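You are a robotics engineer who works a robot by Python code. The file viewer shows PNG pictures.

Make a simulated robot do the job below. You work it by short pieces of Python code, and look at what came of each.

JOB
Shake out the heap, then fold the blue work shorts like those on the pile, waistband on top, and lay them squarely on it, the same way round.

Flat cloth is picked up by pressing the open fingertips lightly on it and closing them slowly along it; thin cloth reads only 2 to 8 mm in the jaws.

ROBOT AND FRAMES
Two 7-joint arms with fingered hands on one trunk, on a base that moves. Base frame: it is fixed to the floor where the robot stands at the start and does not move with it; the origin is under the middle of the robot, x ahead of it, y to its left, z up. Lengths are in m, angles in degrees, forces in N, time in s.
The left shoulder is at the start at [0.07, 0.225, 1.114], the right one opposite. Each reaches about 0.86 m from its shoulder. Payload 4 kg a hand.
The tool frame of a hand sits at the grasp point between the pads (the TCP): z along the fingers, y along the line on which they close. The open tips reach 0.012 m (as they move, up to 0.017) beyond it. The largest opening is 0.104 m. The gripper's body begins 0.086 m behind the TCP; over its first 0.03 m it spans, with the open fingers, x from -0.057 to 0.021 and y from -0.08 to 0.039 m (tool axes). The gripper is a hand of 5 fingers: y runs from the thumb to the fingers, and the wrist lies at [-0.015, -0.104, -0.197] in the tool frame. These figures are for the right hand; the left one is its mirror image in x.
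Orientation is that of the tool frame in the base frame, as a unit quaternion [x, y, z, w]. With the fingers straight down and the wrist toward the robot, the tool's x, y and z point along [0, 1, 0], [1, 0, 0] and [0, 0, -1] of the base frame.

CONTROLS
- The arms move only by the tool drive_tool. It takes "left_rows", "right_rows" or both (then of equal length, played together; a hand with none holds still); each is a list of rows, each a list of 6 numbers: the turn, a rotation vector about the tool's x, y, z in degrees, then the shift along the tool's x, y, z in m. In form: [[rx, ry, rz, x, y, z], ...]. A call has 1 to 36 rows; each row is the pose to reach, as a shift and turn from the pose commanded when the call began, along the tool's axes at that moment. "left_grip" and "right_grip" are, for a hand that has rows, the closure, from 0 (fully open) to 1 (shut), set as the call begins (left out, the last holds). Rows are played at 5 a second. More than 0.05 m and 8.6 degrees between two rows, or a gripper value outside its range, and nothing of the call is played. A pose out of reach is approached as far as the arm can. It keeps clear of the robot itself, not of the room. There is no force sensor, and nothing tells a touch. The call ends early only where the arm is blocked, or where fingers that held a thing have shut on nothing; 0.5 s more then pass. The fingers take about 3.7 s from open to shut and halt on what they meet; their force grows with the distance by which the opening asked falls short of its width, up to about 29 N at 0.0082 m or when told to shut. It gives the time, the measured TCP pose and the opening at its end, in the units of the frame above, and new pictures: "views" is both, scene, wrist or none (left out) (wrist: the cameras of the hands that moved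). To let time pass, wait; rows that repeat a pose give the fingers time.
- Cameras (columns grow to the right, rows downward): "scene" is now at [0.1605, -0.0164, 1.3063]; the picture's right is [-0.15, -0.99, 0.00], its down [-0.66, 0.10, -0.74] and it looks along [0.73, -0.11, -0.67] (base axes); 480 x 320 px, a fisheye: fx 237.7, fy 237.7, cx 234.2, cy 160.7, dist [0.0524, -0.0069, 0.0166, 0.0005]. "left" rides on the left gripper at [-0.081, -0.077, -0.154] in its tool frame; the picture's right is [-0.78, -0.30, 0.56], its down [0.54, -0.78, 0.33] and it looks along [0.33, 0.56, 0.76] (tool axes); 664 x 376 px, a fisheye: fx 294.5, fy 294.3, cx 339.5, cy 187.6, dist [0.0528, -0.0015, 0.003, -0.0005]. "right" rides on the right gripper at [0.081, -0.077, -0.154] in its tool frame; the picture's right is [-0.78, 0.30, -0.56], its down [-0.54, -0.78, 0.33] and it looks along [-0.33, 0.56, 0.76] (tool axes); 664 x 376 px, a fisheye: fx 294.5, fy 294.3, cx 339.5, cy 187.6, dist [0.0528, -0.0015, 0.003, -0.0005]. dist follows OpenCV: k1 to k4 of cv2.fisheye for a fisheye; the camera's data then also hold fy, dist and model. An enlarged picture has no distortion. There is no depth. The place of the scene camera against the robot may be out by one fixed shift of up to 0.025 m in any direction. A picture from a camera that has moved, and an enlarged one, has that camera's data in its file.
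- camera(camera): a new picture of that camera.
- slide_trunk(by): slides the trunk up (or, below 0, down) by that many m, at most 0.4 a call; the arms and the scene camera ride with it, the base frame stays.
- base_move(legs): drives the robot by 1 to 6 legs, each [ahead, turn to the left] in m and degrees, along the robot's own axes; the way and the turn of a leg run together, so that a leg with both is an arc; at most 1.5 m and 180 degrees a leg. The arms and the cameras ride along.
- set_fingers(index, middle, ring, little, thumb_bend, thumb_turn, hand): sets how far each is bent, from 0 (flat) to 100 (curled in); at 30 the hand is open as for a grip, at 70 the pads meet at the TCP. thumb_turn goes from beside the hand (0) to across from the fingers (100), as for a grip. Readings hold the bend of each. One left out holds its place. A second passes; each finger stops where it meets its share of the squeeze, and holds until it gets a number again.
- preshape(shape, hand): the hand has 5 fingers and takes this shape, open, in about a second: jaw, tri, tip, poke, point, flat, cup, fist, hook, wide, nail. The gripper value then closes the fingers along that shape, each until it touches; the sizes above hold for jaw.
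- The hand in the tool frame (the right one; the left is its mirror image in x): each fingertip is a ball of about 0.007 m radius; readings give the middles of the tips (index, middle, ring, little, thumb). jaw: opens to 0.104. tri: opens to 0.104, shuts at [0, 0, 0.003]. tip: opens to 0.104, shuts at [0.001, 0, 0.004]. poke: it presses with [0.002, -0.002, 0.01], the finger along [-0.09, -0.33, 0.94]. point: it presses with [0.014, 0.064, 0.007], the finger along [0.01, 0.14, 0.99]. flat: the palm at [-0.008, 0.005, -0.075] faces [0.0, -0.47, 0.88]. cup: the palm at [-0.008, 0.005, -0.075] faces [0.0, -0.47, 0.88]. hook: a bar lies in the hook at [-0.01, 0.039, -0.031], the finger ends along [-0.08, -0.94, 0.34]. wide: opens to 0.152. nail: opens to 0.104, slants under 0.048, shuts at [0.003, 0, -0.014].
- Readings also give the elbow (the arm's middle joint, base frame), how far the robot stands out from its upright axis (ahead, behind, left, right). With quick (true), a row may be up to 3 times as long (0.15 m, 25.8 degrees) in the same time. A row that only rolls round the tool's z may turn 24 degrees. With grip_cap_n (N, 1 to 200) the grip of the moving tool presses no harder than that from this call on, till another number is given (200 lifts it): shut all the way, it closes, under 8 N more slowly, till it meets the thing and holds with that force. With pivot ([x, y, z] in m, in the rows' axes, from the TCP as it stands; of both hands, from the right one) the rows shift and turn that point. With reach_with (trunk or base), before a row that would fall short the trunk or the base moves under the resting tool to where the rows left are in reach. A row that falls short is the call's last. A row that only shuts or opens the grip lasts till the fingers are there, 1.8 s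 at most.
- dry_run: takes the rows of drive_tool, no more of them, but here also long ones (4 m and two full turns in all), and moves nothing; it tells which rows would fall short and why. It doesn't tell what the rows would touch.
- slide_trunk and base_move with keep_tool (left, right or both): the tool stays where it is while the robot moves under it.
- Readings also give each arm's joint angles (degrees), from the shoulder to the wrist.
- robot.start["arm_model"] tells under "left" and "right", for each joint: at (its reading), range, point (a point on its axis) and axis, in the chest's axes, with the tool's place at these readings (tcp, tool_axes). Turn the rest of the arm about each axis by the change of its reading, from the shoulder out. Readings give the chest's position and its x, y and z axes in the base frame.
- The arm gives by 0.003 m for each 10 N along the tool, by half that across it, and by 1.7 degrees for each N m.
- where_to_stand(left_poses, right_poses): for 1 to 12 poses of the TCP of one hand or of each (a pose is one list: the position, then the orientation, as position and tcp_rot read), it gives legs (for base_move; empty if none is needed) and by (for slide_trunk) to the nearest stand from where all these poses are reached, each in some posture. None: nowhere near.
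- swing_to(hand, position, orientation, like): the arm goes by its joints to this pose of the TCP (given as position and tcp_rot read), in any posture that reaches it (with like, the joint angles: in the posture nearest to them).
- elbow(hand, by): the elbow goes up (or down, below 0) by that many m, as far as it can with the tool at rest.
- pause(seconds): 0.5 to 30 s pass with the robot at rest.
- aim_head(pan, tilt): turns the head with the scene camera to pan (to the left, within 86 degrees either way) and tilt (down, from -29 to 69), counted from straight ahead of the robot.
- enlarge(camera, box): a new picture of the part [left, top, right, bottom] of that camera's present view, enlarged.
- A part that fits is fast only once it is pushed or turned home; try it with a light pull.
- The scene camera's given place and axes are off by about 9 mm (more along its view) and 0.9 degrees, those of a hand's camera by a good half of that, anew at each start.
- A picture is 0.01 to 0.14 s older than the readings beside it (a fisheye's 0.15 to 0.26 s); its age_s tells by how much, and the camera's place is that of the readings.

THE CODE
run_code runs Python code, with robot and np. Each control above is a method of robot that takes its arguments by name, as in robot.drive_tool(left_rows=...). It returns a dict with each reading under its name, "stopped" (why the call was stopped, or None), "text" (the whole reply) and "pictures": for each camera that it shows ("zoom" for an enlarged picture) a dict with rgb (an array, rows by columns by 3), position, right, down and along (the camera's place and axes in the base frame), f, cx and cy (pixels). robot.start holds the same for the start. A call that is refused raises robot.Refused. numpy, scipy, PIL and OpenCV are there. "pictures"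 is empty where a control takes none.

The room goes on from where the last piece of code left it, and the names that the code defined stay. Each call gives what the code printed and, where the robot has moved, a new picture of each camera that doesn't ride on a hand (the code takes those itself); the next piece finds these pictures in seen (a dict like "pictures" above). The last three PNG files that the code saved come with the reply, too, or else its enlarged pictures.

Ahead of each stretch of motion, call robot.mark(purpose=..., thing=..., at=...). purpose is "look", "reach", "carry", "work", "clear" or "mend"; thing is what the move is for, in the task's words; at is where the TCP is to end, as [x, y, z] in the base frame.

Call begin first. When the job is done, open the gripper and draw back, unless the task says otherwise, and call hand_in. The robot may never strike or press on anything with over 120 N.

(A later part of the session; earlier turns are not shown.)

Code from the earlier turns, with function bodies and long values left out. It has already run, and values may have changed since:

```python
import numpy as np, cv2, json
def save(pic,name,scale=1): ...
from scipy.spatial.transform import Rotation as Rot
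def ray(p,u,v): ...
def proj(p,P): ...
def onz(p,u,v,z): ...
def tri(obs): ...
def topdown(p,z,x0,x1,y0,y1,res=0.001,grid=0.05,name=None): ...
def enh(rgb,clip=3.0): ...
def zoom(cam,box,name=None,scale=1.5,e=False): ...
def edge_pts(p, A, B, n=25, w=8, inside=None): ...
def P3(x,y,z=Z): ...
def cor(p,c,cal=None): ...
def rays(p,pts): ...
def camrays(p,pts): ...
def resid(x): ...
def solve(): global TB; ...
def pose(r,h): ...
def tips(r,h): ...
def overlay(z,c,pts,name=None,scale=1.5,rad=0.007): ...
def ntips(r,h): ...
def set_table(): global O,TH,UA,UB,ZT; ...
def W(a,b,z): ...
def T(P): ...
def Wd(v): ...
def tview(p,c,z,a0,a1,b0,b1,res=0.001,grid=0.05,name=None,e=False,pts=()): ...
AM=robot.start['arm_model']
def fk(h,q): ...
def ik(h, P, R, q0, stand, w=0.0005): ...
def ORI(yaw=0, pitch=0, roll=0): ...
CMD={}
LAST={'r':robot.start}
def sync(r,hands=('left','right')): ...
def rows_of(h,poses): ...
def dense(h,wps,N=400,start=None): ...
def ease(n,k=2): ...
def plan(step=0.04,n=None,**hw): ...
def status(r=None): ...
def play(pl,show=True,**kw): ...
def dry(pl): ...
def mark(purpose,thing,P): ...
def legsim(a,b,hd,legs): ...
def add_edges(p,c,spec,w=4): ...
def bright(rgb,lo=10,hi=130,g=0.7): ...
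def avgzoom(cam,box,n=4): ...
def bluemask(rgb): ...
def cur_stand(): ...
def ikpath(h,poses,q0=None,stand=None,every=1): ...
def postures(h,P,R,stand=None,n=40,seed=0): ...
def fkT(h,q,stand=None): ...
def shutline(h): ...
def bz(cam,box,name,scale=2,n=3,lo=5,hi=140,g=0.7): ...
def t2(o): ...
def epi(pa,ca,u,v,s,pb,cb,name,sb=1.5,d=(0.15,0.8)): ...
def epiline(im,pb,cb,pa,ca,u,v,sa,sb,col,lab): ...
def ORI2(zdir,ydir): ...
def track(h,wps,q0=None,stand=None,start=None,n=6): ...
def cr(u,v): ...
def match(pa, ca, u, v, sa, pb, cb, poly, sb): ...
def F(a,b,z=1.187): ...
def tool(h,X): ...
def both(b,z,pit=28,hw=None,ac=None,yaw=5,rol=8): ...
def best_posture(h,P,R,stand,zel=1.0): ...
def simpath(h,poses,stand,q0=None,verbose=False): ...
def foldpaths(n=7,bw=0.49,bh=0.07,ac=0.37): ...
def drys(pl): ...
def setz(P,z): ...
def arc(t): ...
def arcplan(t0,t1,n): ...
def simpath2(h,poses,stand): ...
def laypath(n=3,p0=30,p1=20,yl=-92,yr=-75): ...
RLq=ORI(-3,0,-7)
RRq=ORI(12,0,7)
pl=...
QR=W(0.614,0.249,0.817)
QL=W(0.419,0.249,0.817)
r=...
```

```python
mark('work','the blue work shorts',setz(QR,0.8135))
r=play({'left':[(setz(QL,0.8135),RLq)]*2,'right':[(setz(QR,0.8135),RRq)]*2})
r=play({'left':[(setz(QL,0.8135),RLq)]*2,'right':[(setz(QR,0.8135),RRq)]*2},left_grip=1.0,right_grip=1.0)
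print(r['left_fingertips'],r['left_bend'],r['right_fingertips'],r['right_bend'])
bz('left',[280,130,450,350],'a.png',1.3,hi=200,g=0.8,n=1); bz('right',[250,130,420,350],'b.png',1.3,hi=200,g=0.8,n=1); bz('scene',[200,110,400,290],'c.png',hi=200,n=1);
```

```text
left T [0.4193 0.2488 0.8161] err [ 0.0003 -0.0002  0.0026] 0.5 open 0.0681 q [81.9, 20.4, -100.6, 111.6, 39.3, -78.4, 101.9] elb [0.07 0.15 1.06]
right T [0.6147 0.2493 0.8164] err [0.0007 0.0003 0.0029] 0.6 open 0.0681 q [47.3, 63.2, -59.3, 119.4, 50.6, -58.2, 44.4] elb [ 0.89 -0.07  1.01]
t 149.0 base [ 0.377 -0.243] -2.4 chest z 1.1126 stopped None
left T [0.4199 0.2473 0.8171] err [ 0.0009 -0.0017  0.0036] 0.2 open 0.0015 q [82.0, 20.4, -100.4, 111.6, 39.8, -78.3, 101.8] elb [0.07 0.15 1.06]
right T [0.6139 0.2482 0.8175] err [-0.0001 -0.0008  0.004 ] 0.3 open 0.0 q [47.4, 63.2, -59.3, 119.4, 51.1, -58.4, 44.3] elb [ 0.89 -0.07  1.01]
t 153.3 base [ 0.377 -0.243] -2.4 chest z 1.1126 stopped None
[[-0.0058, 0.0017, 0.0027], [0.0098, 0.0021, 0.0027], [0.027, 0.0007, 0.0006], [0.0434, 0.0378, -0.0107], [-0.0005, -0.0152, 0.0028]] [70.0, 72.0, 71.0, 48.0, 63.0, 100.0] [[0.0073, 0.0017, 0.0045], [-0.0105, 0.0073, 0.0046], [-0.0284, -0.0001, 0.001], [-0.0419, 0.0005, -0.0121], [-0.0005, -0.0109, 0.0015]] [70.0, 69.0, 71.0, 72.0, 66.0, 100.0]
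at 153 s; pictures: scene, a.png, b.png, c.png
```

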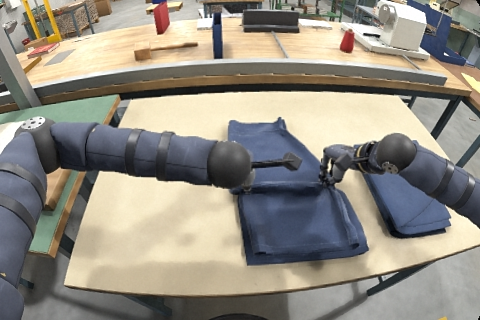

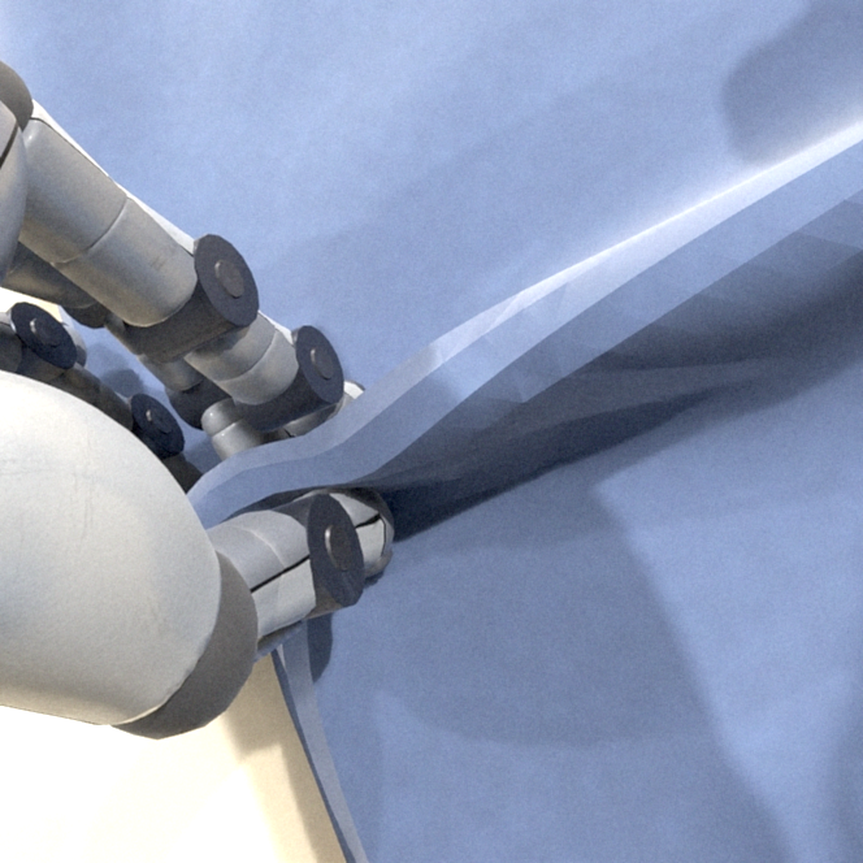

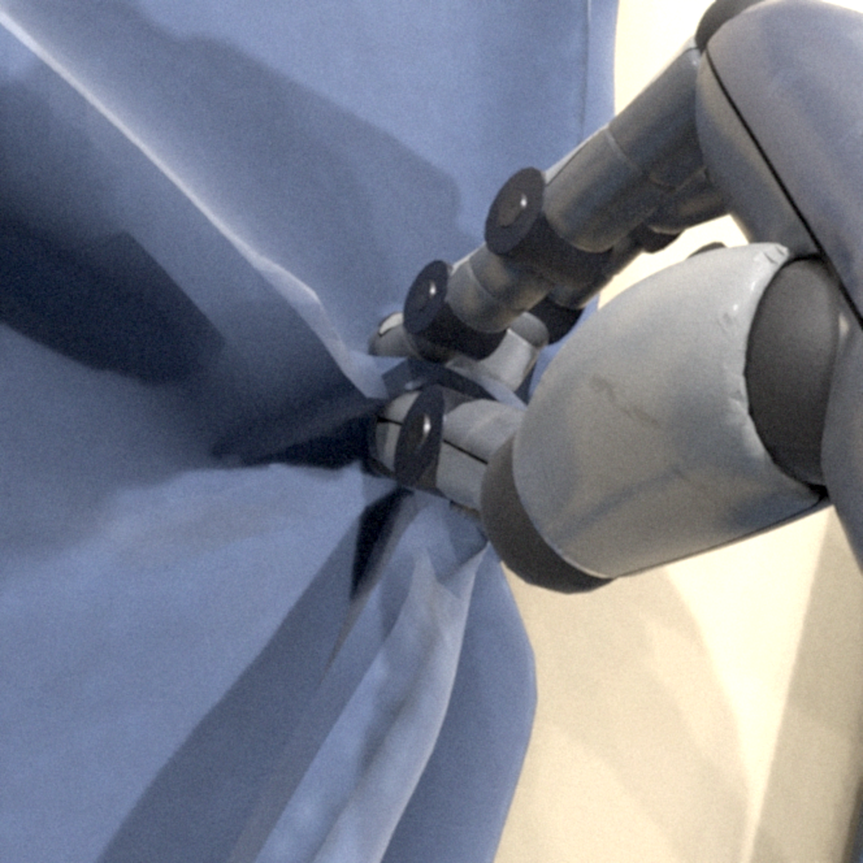

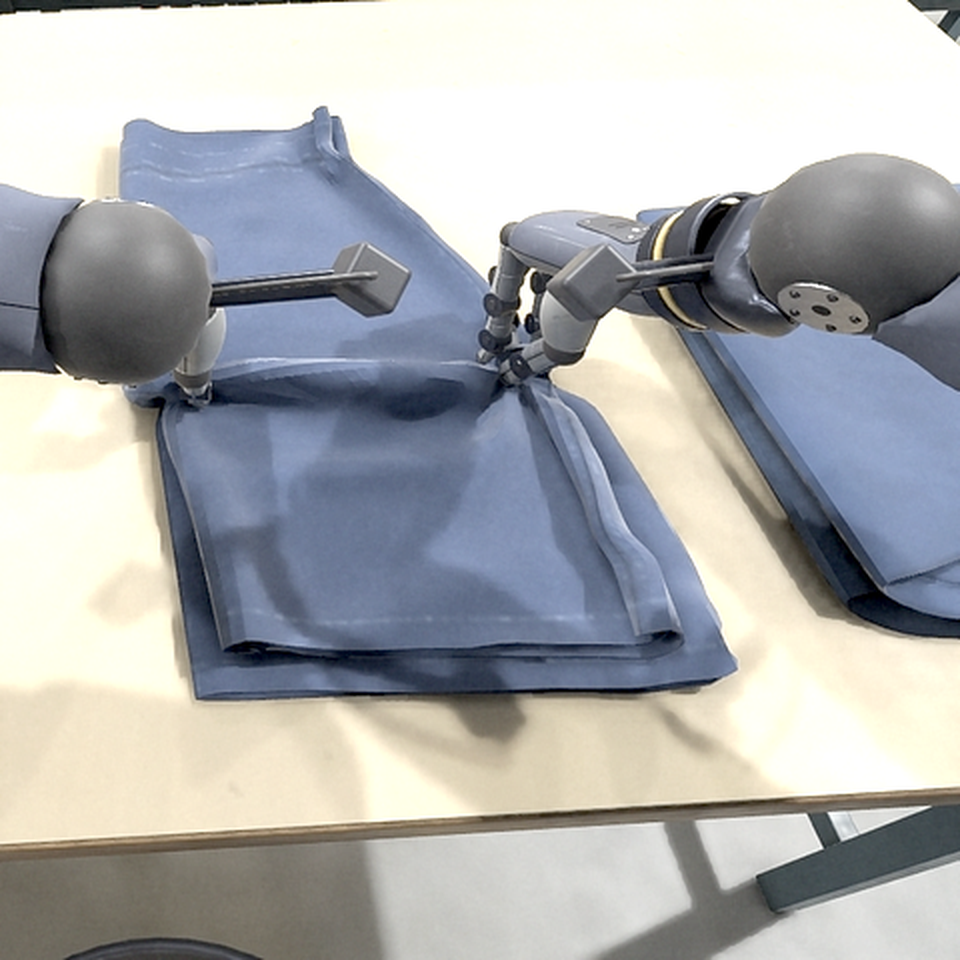

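```python
m1=zoom('scene',[200,100,400,290]); tview(m1,'S',0.807,0.3,0.76,0.0,0.58,res=0.0006,name='a.png')
bz('scene',[300,160,360,215],'b.png',hi=170,n=2)
bz('left',[540,20,664,150],'c.png',1.5,hi=170,n=2);
```

```text
at 153 s; pictures: a.png, b.png, c.png
```

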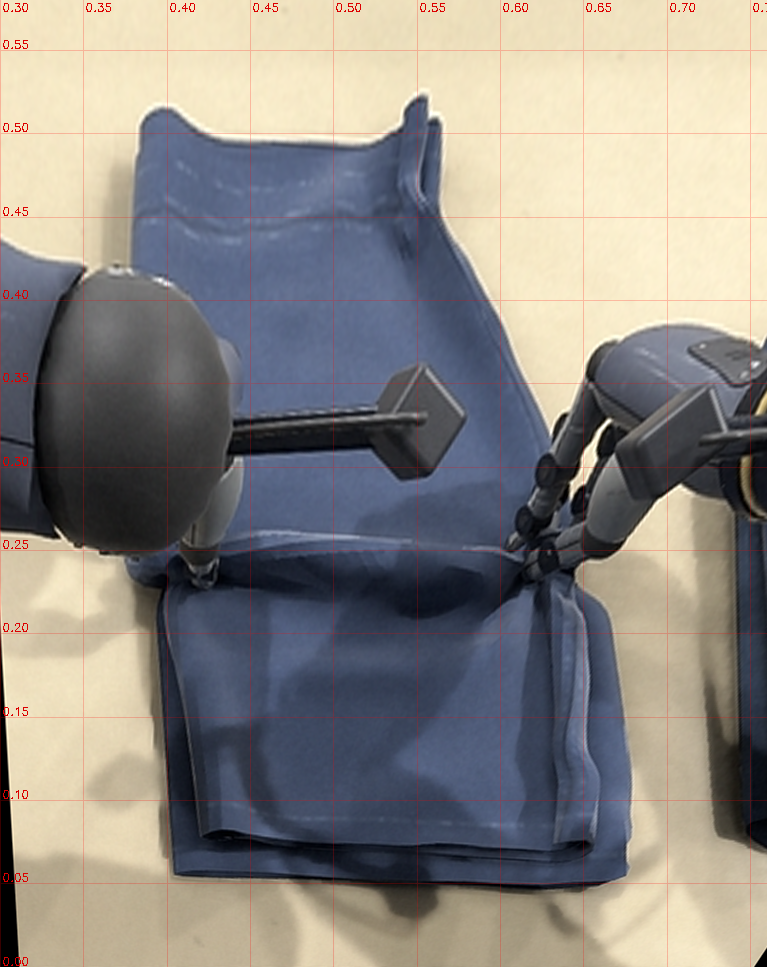

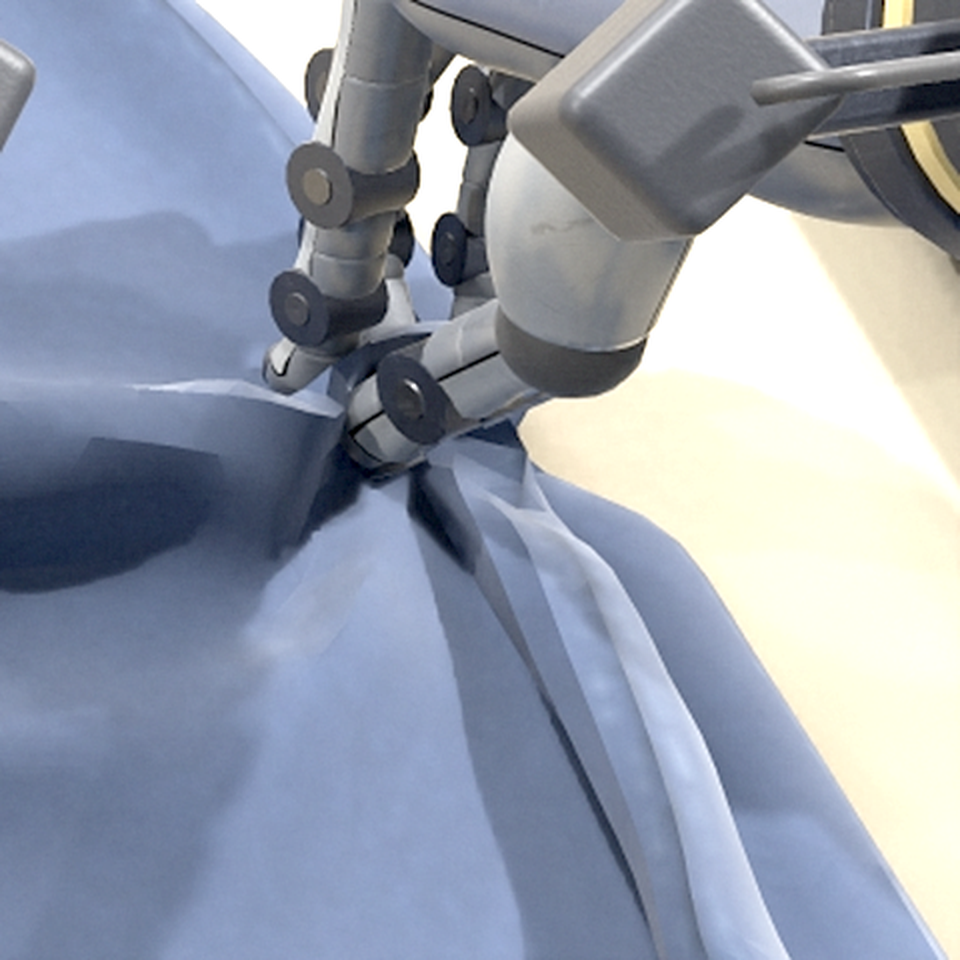

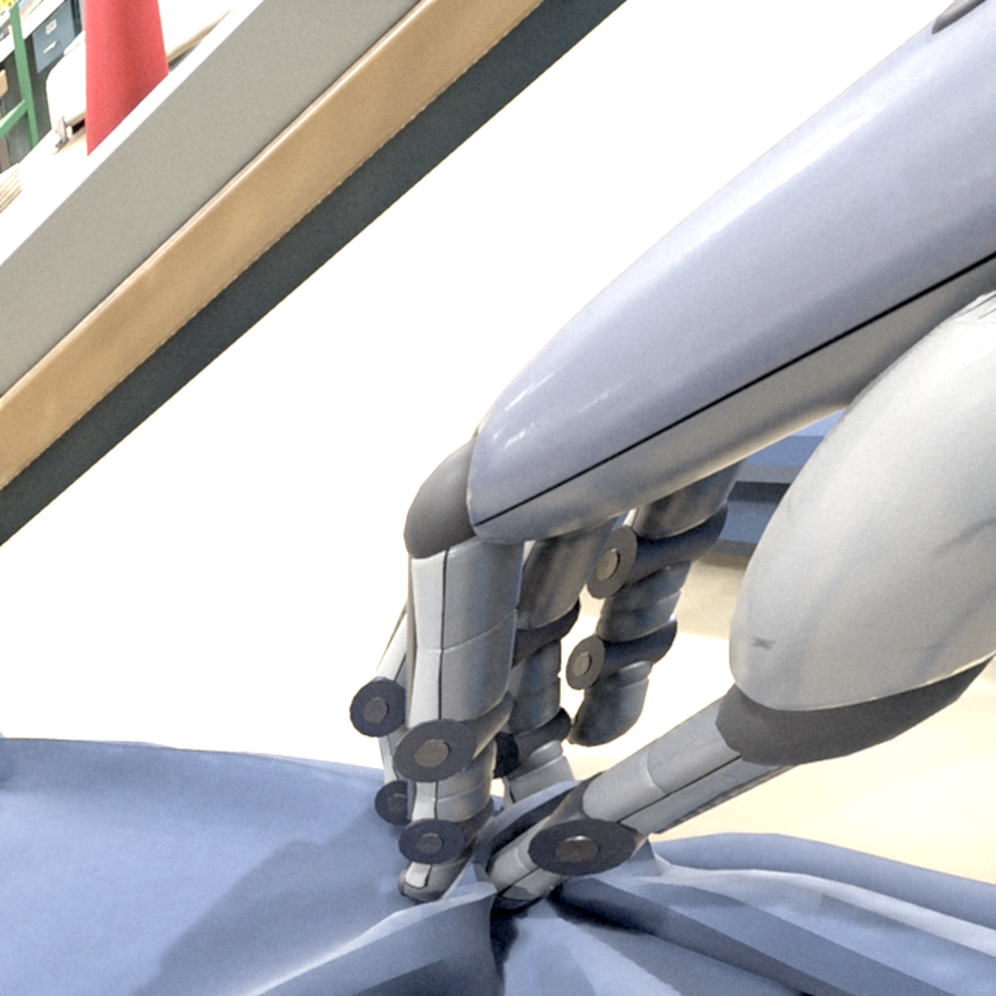

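```python
mark('work','the blue work shorts',setz(QR,0.865))
zs=(0.822,0.835,0.852,0.865)
r=play({'left':[(setz(QL,z),RLq) for z in zs],'right':[(setz(QR,z),RRq) for z in zs]})
print(r['left_fingertips'],r['left_bend'],r['right_fingertips'],r['right_bend'])
bz('scene',[200,100,400,290],'a.png',hi=200,n=1); bz('scene',[300,140,380,225],'b.png',hi=170,n=1); bz('right',[230,150,420,370],'c.png',1.3,hi=200,g=0.8,n=1);
```

```text
left T [0.4189 0.2488 0.8648] err [-0.0001 -0.0002 -0.0002] 0.2 open 0.0004 q [86.2, 21.1, -96.4, 113.8, 45.8, -81.6, 99.7] elb [0.07 0.16 1.09]
right T [0.6145 0.2489 0.8655] err [ 0.0005 -0.0001  0.0005] 0.1 open 0.0 q [52.2, 63.9, -56.2, 121.7, 57.2, -64.4, 43.4] elb [ 0.9  -0.06  1.02]
t 154.6 base [ 0.377 -0.243] -2.4 chest z 1.1144 stopped None
[[-0.0058, 0.0017, 0.0027], [0.0106, 0.0023, 0.0025], [0.027, 0.0007, 0.0006], [0.0428, 0.0404, -0.0126], [-0.0007, -0.0159, 0.0022]] [70.0, 72.0, 71.0, 45.0, 64.0, 100.0] [[0.0073, 0.0017, 0.0045], [-0.0105, 0.0073, 0.0046], [-0.0284, -0.0001, 0.001], [-0.0419, 0.0005, -0.0121], [0.0001, -0.0111, 0.0013]] [70.0, 70.0, 72.0, 72.0, 66.0, 100.0]
at 155 s; pictures: scene, a.png, b.png, c.png
```

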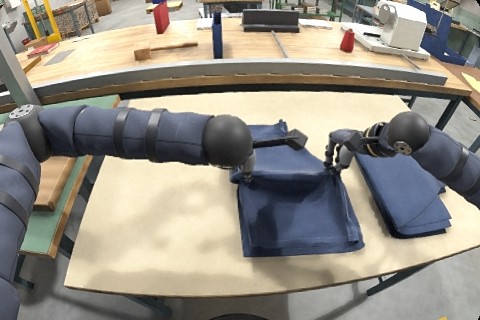

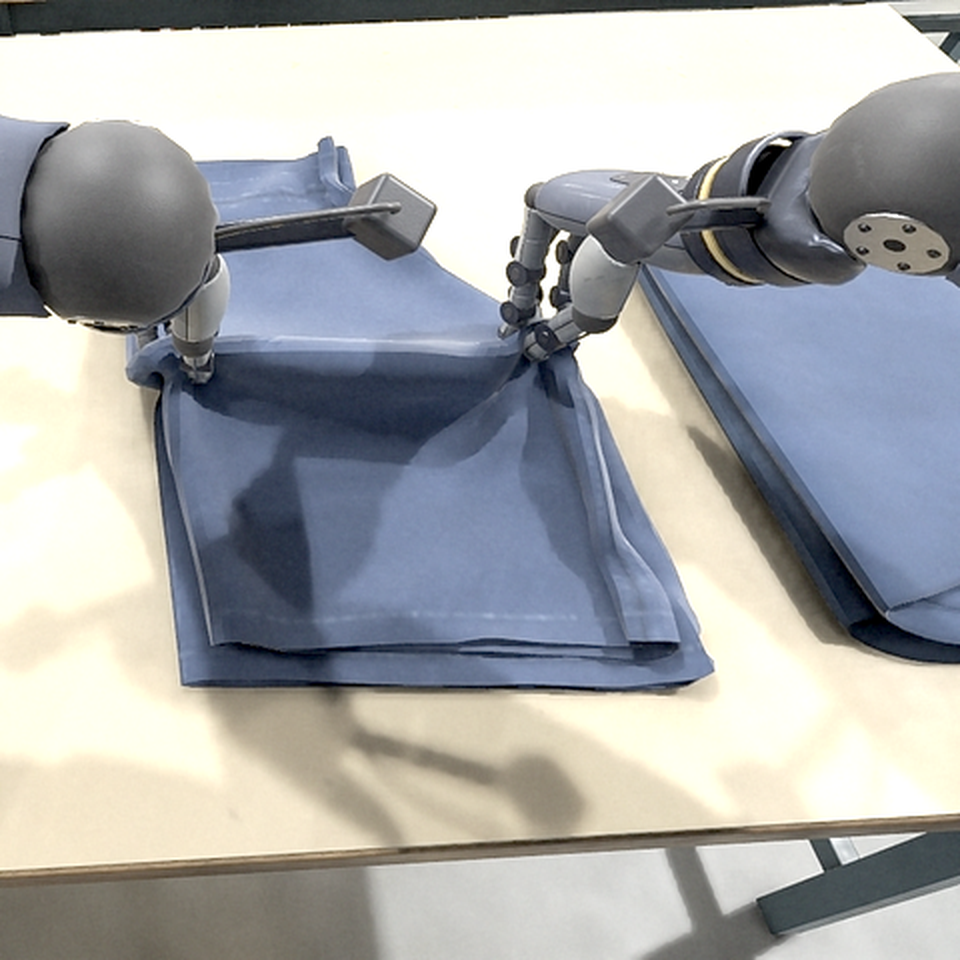

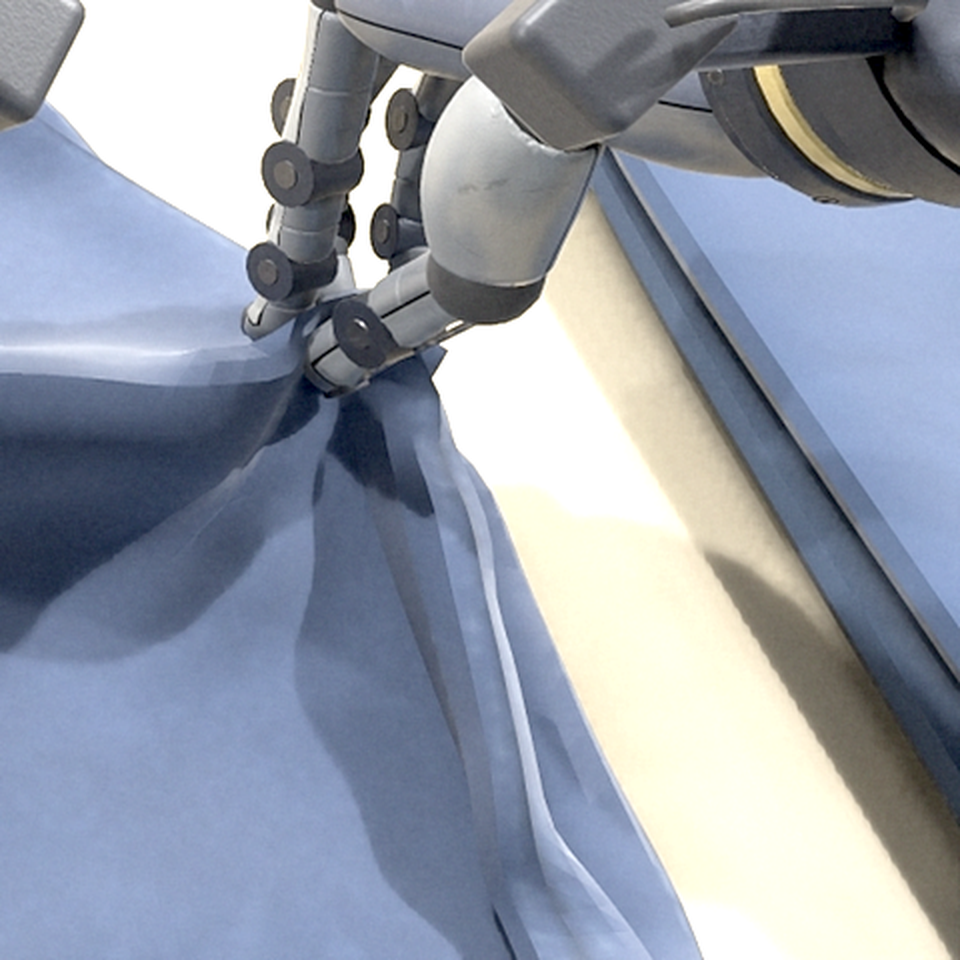

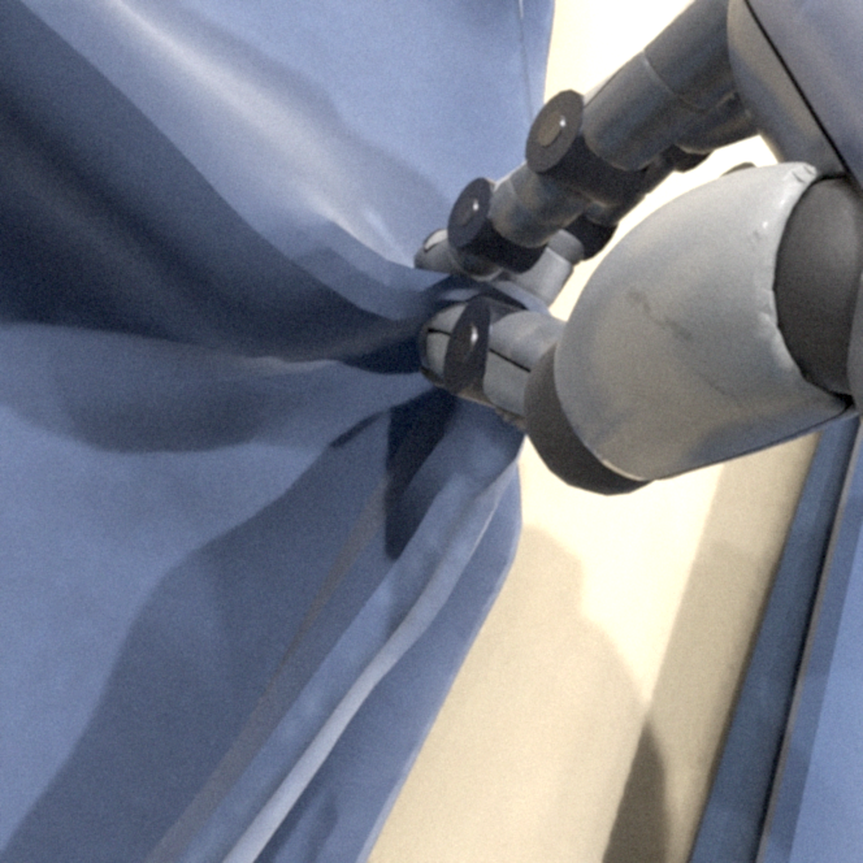

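```python
mark('work','the blue work shorts',setz(QR,1.135))
pl=plan(left=[(setz(QL,1.05)+0.02*UB,ORI(-3,8,-7))],right=[(setz(QR,1.05)+0.02*UB,ORI(12,8,7))],step=0.028)
r=play(pl)
bz('scene',[180,60,420,290],'a.png',hi=200,n=1)
print(r['left_fingertips'],r['right_fingertips'])
save(robot.camera(camera='left')['pictures']['left'],'b.png',1.5); save(robot.camera(camera='right')['pictures']['right'],'c.png',1.5)
```

```text
left T [0.4196 0.2687 1.0497] err [ 0.0006 -0.0003 -0.0003] 0.1 open 0.0004 q [103.3, 21.1, -82.9, 112.0, 61.0, -90.2, 91.3] elb [0.07 0.15 1.19]
right T [0.6149 0.2687 1.0495] err [ 0.0009 -0.0003 -0.0005] 0.1 open 0.0 q [72.6, 60.6, -46.1, 119.6, 72.3, -80.2, 40.5] elb [ 0.89 -0.02  1.08]
t 156.9 base [ 0.377 -0.243] -2.4 chest z 1.1135 stopped None
[[-0.0058, 0.0017, 0.0027], [0.0106, 0.0023, 0.0025], [0.027, 0.0007, 0.0006], [0.0428, 0.0404, -0.0126], [-0.0015, -0.0135, 0.0023]] [[0.0073, 0.0017, 0.0045], [-0.0112, 0.0071, 0.0029], [-0.0284, -0.0001, 0.001], [-0.0419, 0.0005, -0.0121], [-0.001, -0.011, 0.0016]]
at 158 s; pictures: scene, a.png, b.png, c.png
```

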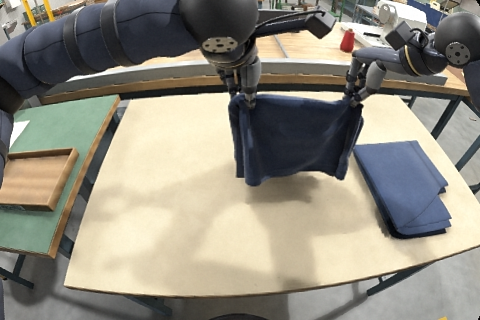

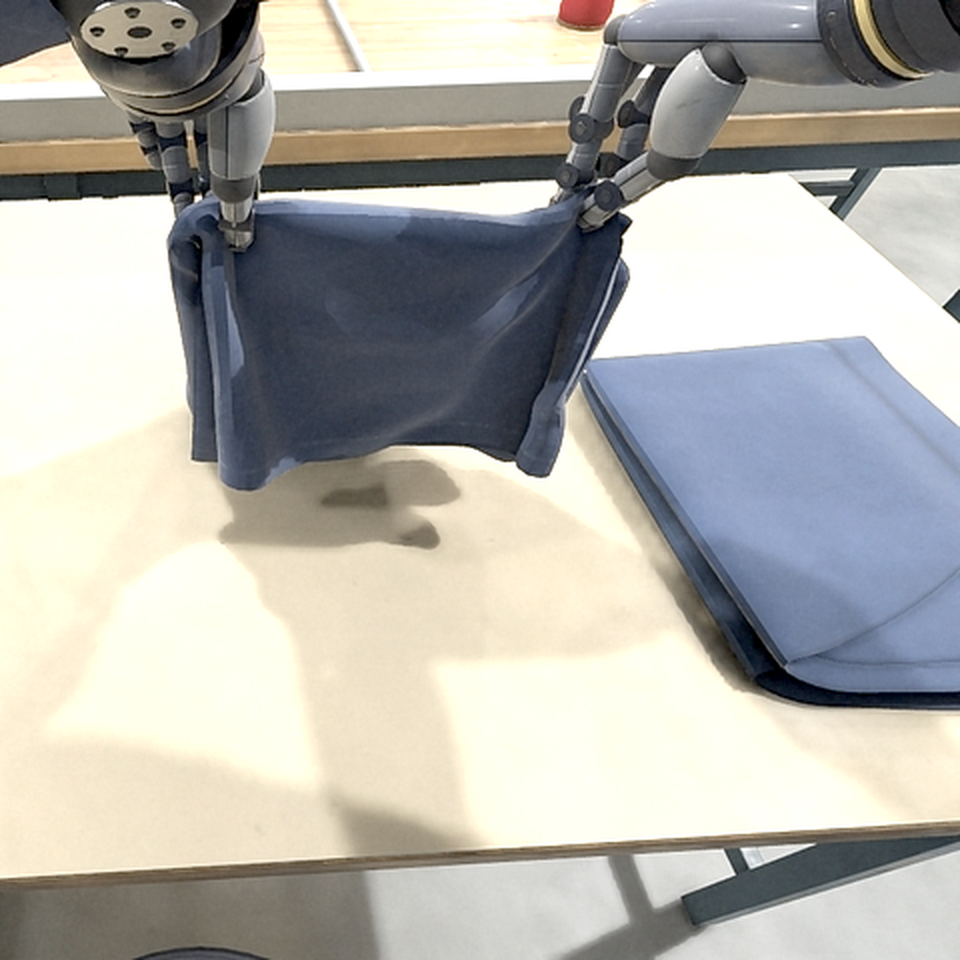

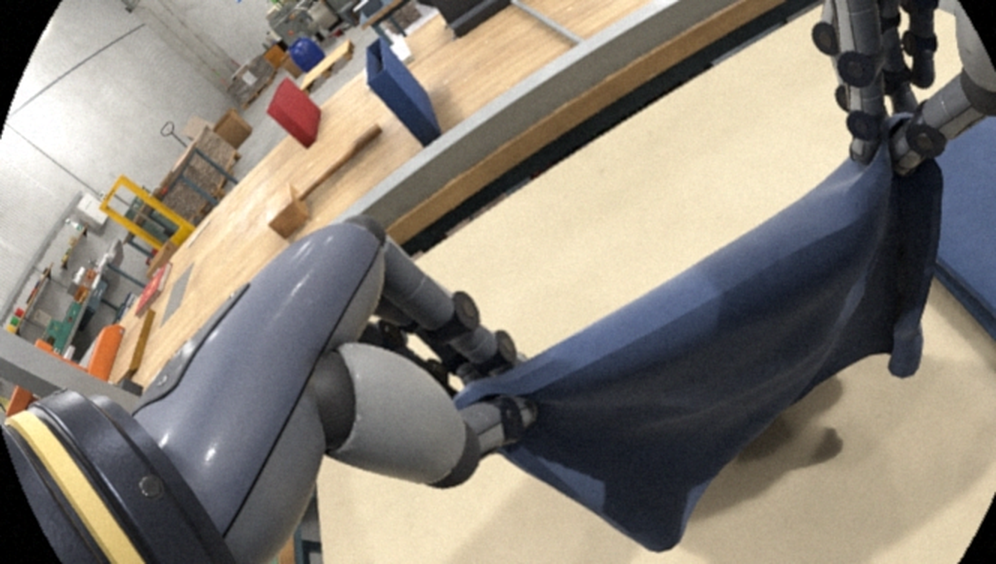

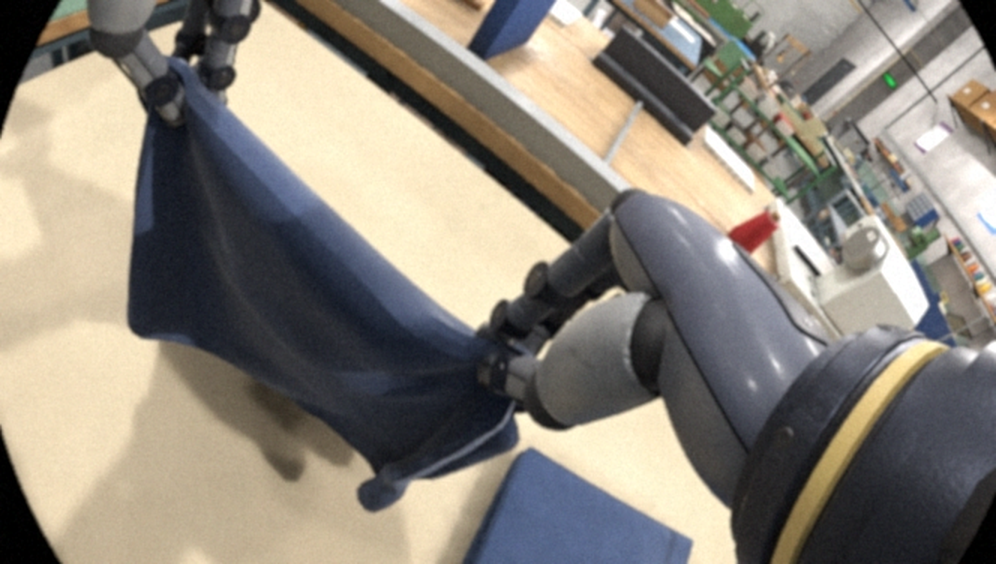

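```python
pl0=zoom('scene',[345,130,460,250])
mark('carry','the blue work shorts',W(0.95,0.13,1.135))
r=robot.slide_trunk(by=0.085); sync(r); status(r)
s0=cur_stand(); a1,b1,h1_=legsim(s0[0],s0[1],s0[2],[[0.03,-55]]); print(a1,b1,h1_)
def pre(P,R):  # pose now that becomes (P,R) after the base move
    Q=Rot.from_euler('z',s0[2]-h1_,degrees=True); d=Q.apply(P-W(a1,b1,0)); return (W(s0[0],s0[1],0)+d,Q*R)
Lt=(W(0.935,0.318,1.135),ORI(-87,22,-7)); Rt=(W(0.950,0.124,1.135),ORI(-73,22,7))
pl=plan(left=[pre(*Lt)],right=[pre(*Rt)],step=0.028); print(len(pl['left']),[round(float(np.linalg.norm(a[0]-b[0])),3) for a,b in zip(pl['left'],pl['right'])],T(pl['left'][-1][0]),T(pl['right'][-1][0]))
r=drys(pl); ql=ikpath('left',pl['left'],every=20); qr=ikpath('right',pl['right'],every=20)
st1=(a1,b1,h1_,s0[3]); Lp,Rp=laypath(p1=30,yl=-88,yr=-73)
ikpath('left',Lp,q0=ql,stand=st1); ikpath('right',Rp,q0=qr,stand=st1);
```

```text
left T [0.4203 0.269  1.1328] err [0. 0. 0.] 0.0 open 0.0004 q [103.4, 21.0, -83.2, 112.1, 61.0, -90.1, 91.5] elb [0.07 0.15 1.27]
right T [0.6156 0.2693 1.1335] err [0. 0. 0.] 0.0 open 0.0 q [73.1, 61.1, -47.0, 119.6, 72.5, -79.6, 40.6] elb [ 0.89 -0.02  1.16]
t 162.0 base [ 0.377 -0.243] -2.4 chest z 1.1989 stopped None
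0.38914449066660967 -0.2148872105673708 -57.43627550756116
13 [0.195, 0.193, 0.191, 0.19, 0.189, 0.188, 0.188, 0.188, 0.189, 0.191, 0.192, 0.194, 0.195] [0.25131577 0.51289219 1.135     ] [0.41883492 0.41390564 1.135     ]
    ['every row is in reach']
left 0 [0.42 0.28 1.13] [103.  22. -83. 112.  60. -89.  90.] 0.0 0.0 [0.06 0.15 1.27]
left 12 [0.25 0.51 1.14] [ 89.  36. -74.  67.  91. -45.  -1.] 0.0 0.0 [-0.01  0.12  1.2 ]
right 0 [0.61 0.27 1.13] [ 73.  60. -48. 120.  71. -80.  42.] 0.0 0.0 [ 0.89 -0.02  1.16]
right 12 [0.42 0.41 1.14] [ 84.  14. -69.  93.  25. -96.  78.] 0.0 0.0 [0.68 0.14 1.17]
left 0 [1.02 0.32 1.11] [ 84.  21. -66.  43.  98. -38. -23.] 0.0 0.0 [0.54 0.27 1.17]
left 1 [0.89 0.32 0.98] [ 66.  47. -70.  80.  91. -23. -12.] 0.0 0.0 [0.39 0.32 1.11]
left 2 [0.75 0.32 0.86] [ 31.  58. -50.  91. 109. -16. -43.] 0.0 0.0 [0.27 0.3  1.05]
right 0 [1.02 0.12 1.11] [ 80.  19. -72.  89.  16. -83.  79.] 0.0 0.0 [ 0.88 -0.28  1.15]
right 1 [0.89 0.12 0.98] [ 67.  14. -83. 102.   0. -97.  94.] 0.0 0.0 [ 0.85 -0.25  1.07]
right 2 [0.75 0.12 0.86] [  52.    1.  -97.   97.  -14. -105.  107.] 0.0 0.0 [ 0.78 -0.22  1.  ]
at 162 s; pictures: scene, 325_zoom.png
```

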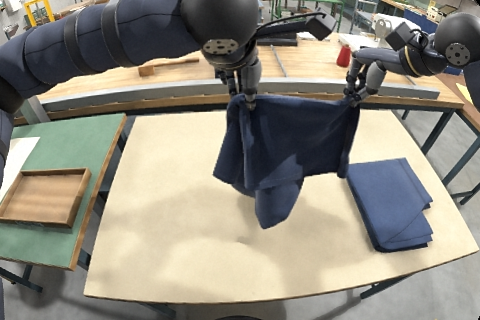

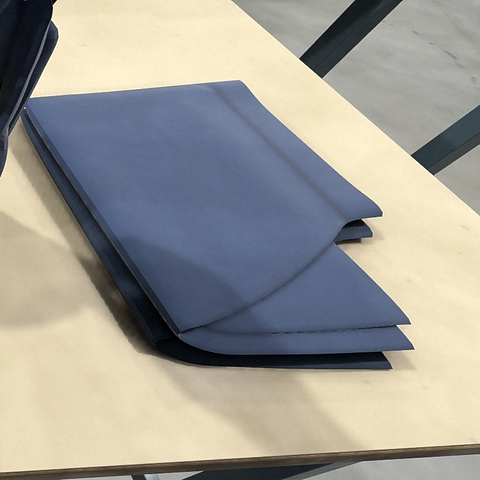

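```python
r=LAST['r']; print(r['left_fingertips'],r['right_fingertips'])
bz('scene',[195,70,385,250],'a.png',hi=160,n=2)
bz('left',[300,40,664,376],'b.png',1.5,hi=190,n=1); bz('right',[30,20,380,376],'c.png',1.5,hi=190,n=1);
```

```text
[[-0.0058, 0.0017, 0.0027], [0.0106, 0.0023, 0.0025], [0.0274, 0.0005, 0.001], [0.0428, 0.0404, -0.0126], [-0.0015, -0.0135, 0.0023]] [[0.0071, 0.0027, 0.0035], [-0.0106, 0.0053, 0.0028], [-0.0284, -0.0001, 0.001], [-0.0419, 0.0005, -0.0121], [-0.001, -0.0089, 0.0019]]
at 165 s; pictures: a.png, b.png, c.png
```

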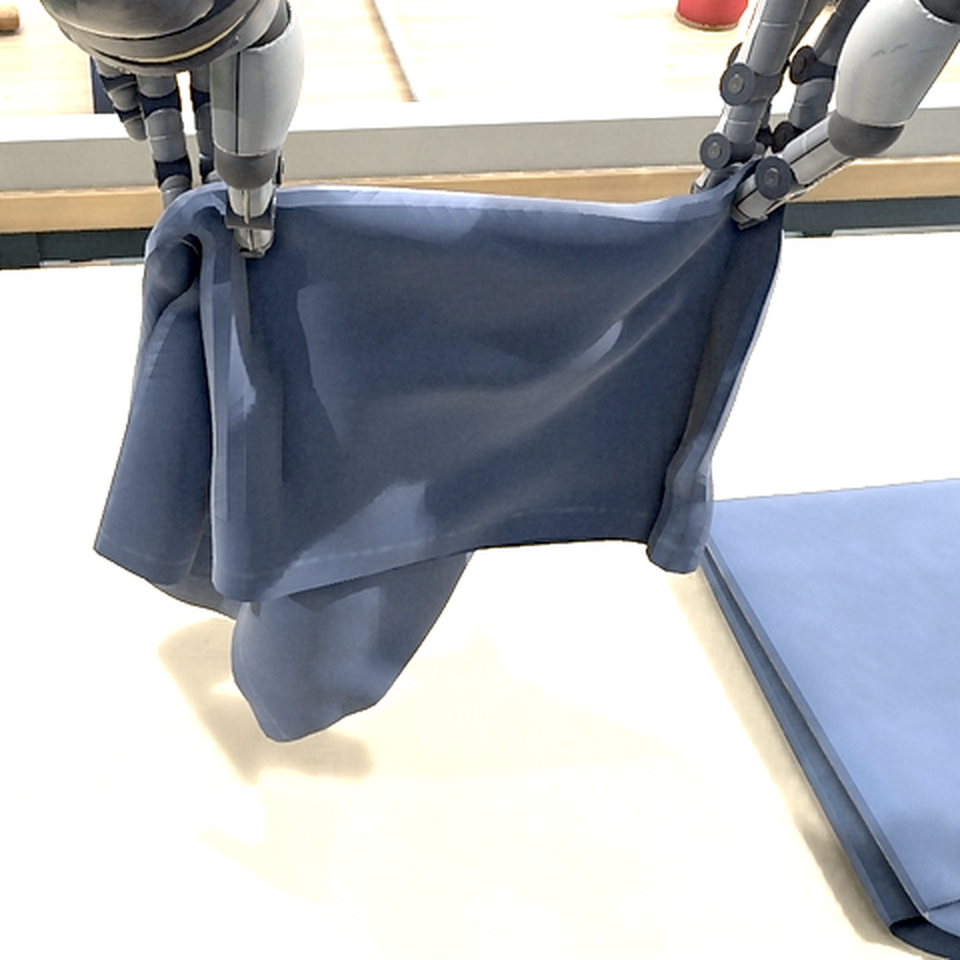

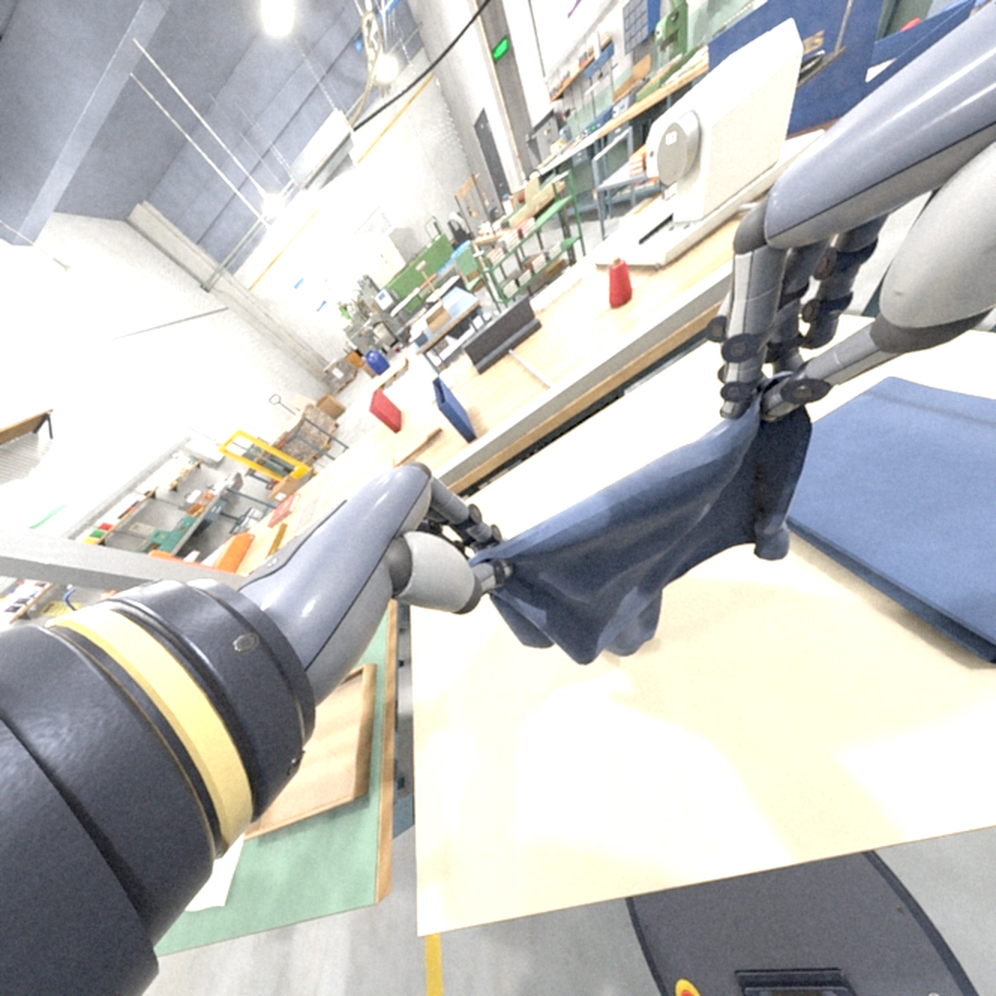

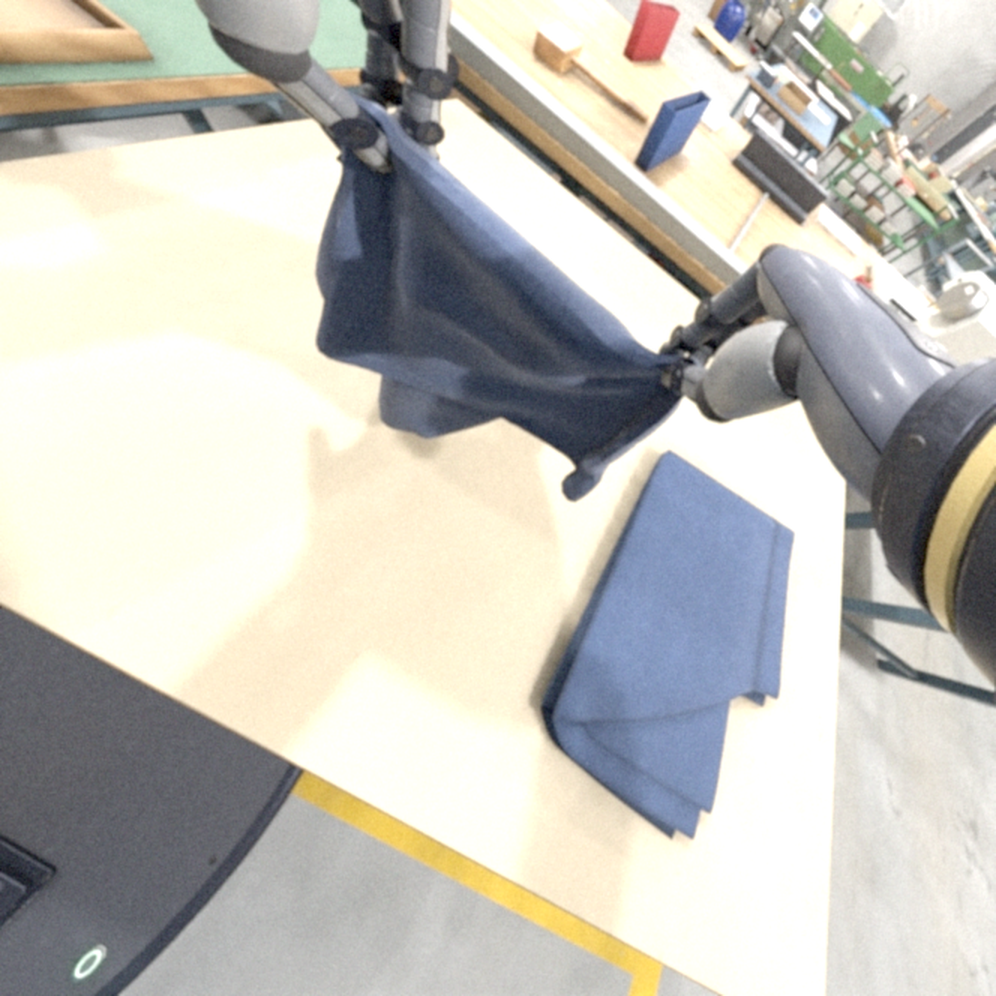

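```python
zL=1.20
def rarc(th,zl,rad=0.19): 
    t=np.radians(th); return (W(0.42+rad*np.cos(t),0.269,zl-rad*np.sin(t)),ORI(12-8*th/62,8-4*th/62,7+0.88*th))
n=12; u=ease(n)
pl={'left':[(W(0.42,0.269,1.133+(zL-1.133)*t),CMD['left'][1]) for t in u],'right':[rarc(60*t,1.133+(zL-1.133)*t,0.195-0.004*t) for t in u]}
r=drys(pl)
if 'every row' in r['text']:
    mark('mend','the blue work shorts',pl['right'][-1][0])
    r=play(pl); r=robot.pause(seconds=1.0); LAST['r']=r
    s1=bz('scene',[185,50,385,270],'a.png',hi=160,n=1)
    r1=bz('right',[100,60,460,376],'b.png',1.5,hi=190,n=1); l1=bz('left',[300,150,664,376],'c.png',1.5,hi=190,n=1)
```

```text
['every row is in reach']
left T [0.4196 0.269  1.2007] err [-0.0004  0.      0.0007] 0.1 open 0.0 q [108.7, 19.7, -77.4, 106.5, 67.7, -93.7, 85.8] elb [0.07 0.14 1.3 ]
right T [0.5149 0.2681 1.0366] err [-0.0006 -0.0009  0.002 ] 0.2 open 0.0 q [39.1, 60.9, -43.5, 115.6, 89.6, -31.7, 46.4] elb [ 0.89 -0.07  1.07]
t 168.3 base [ 0.377 -0.243] -2.4 chest z 1.199 stopped None
at 170 s; pictures: scene, a.png, b.png, c.png
```

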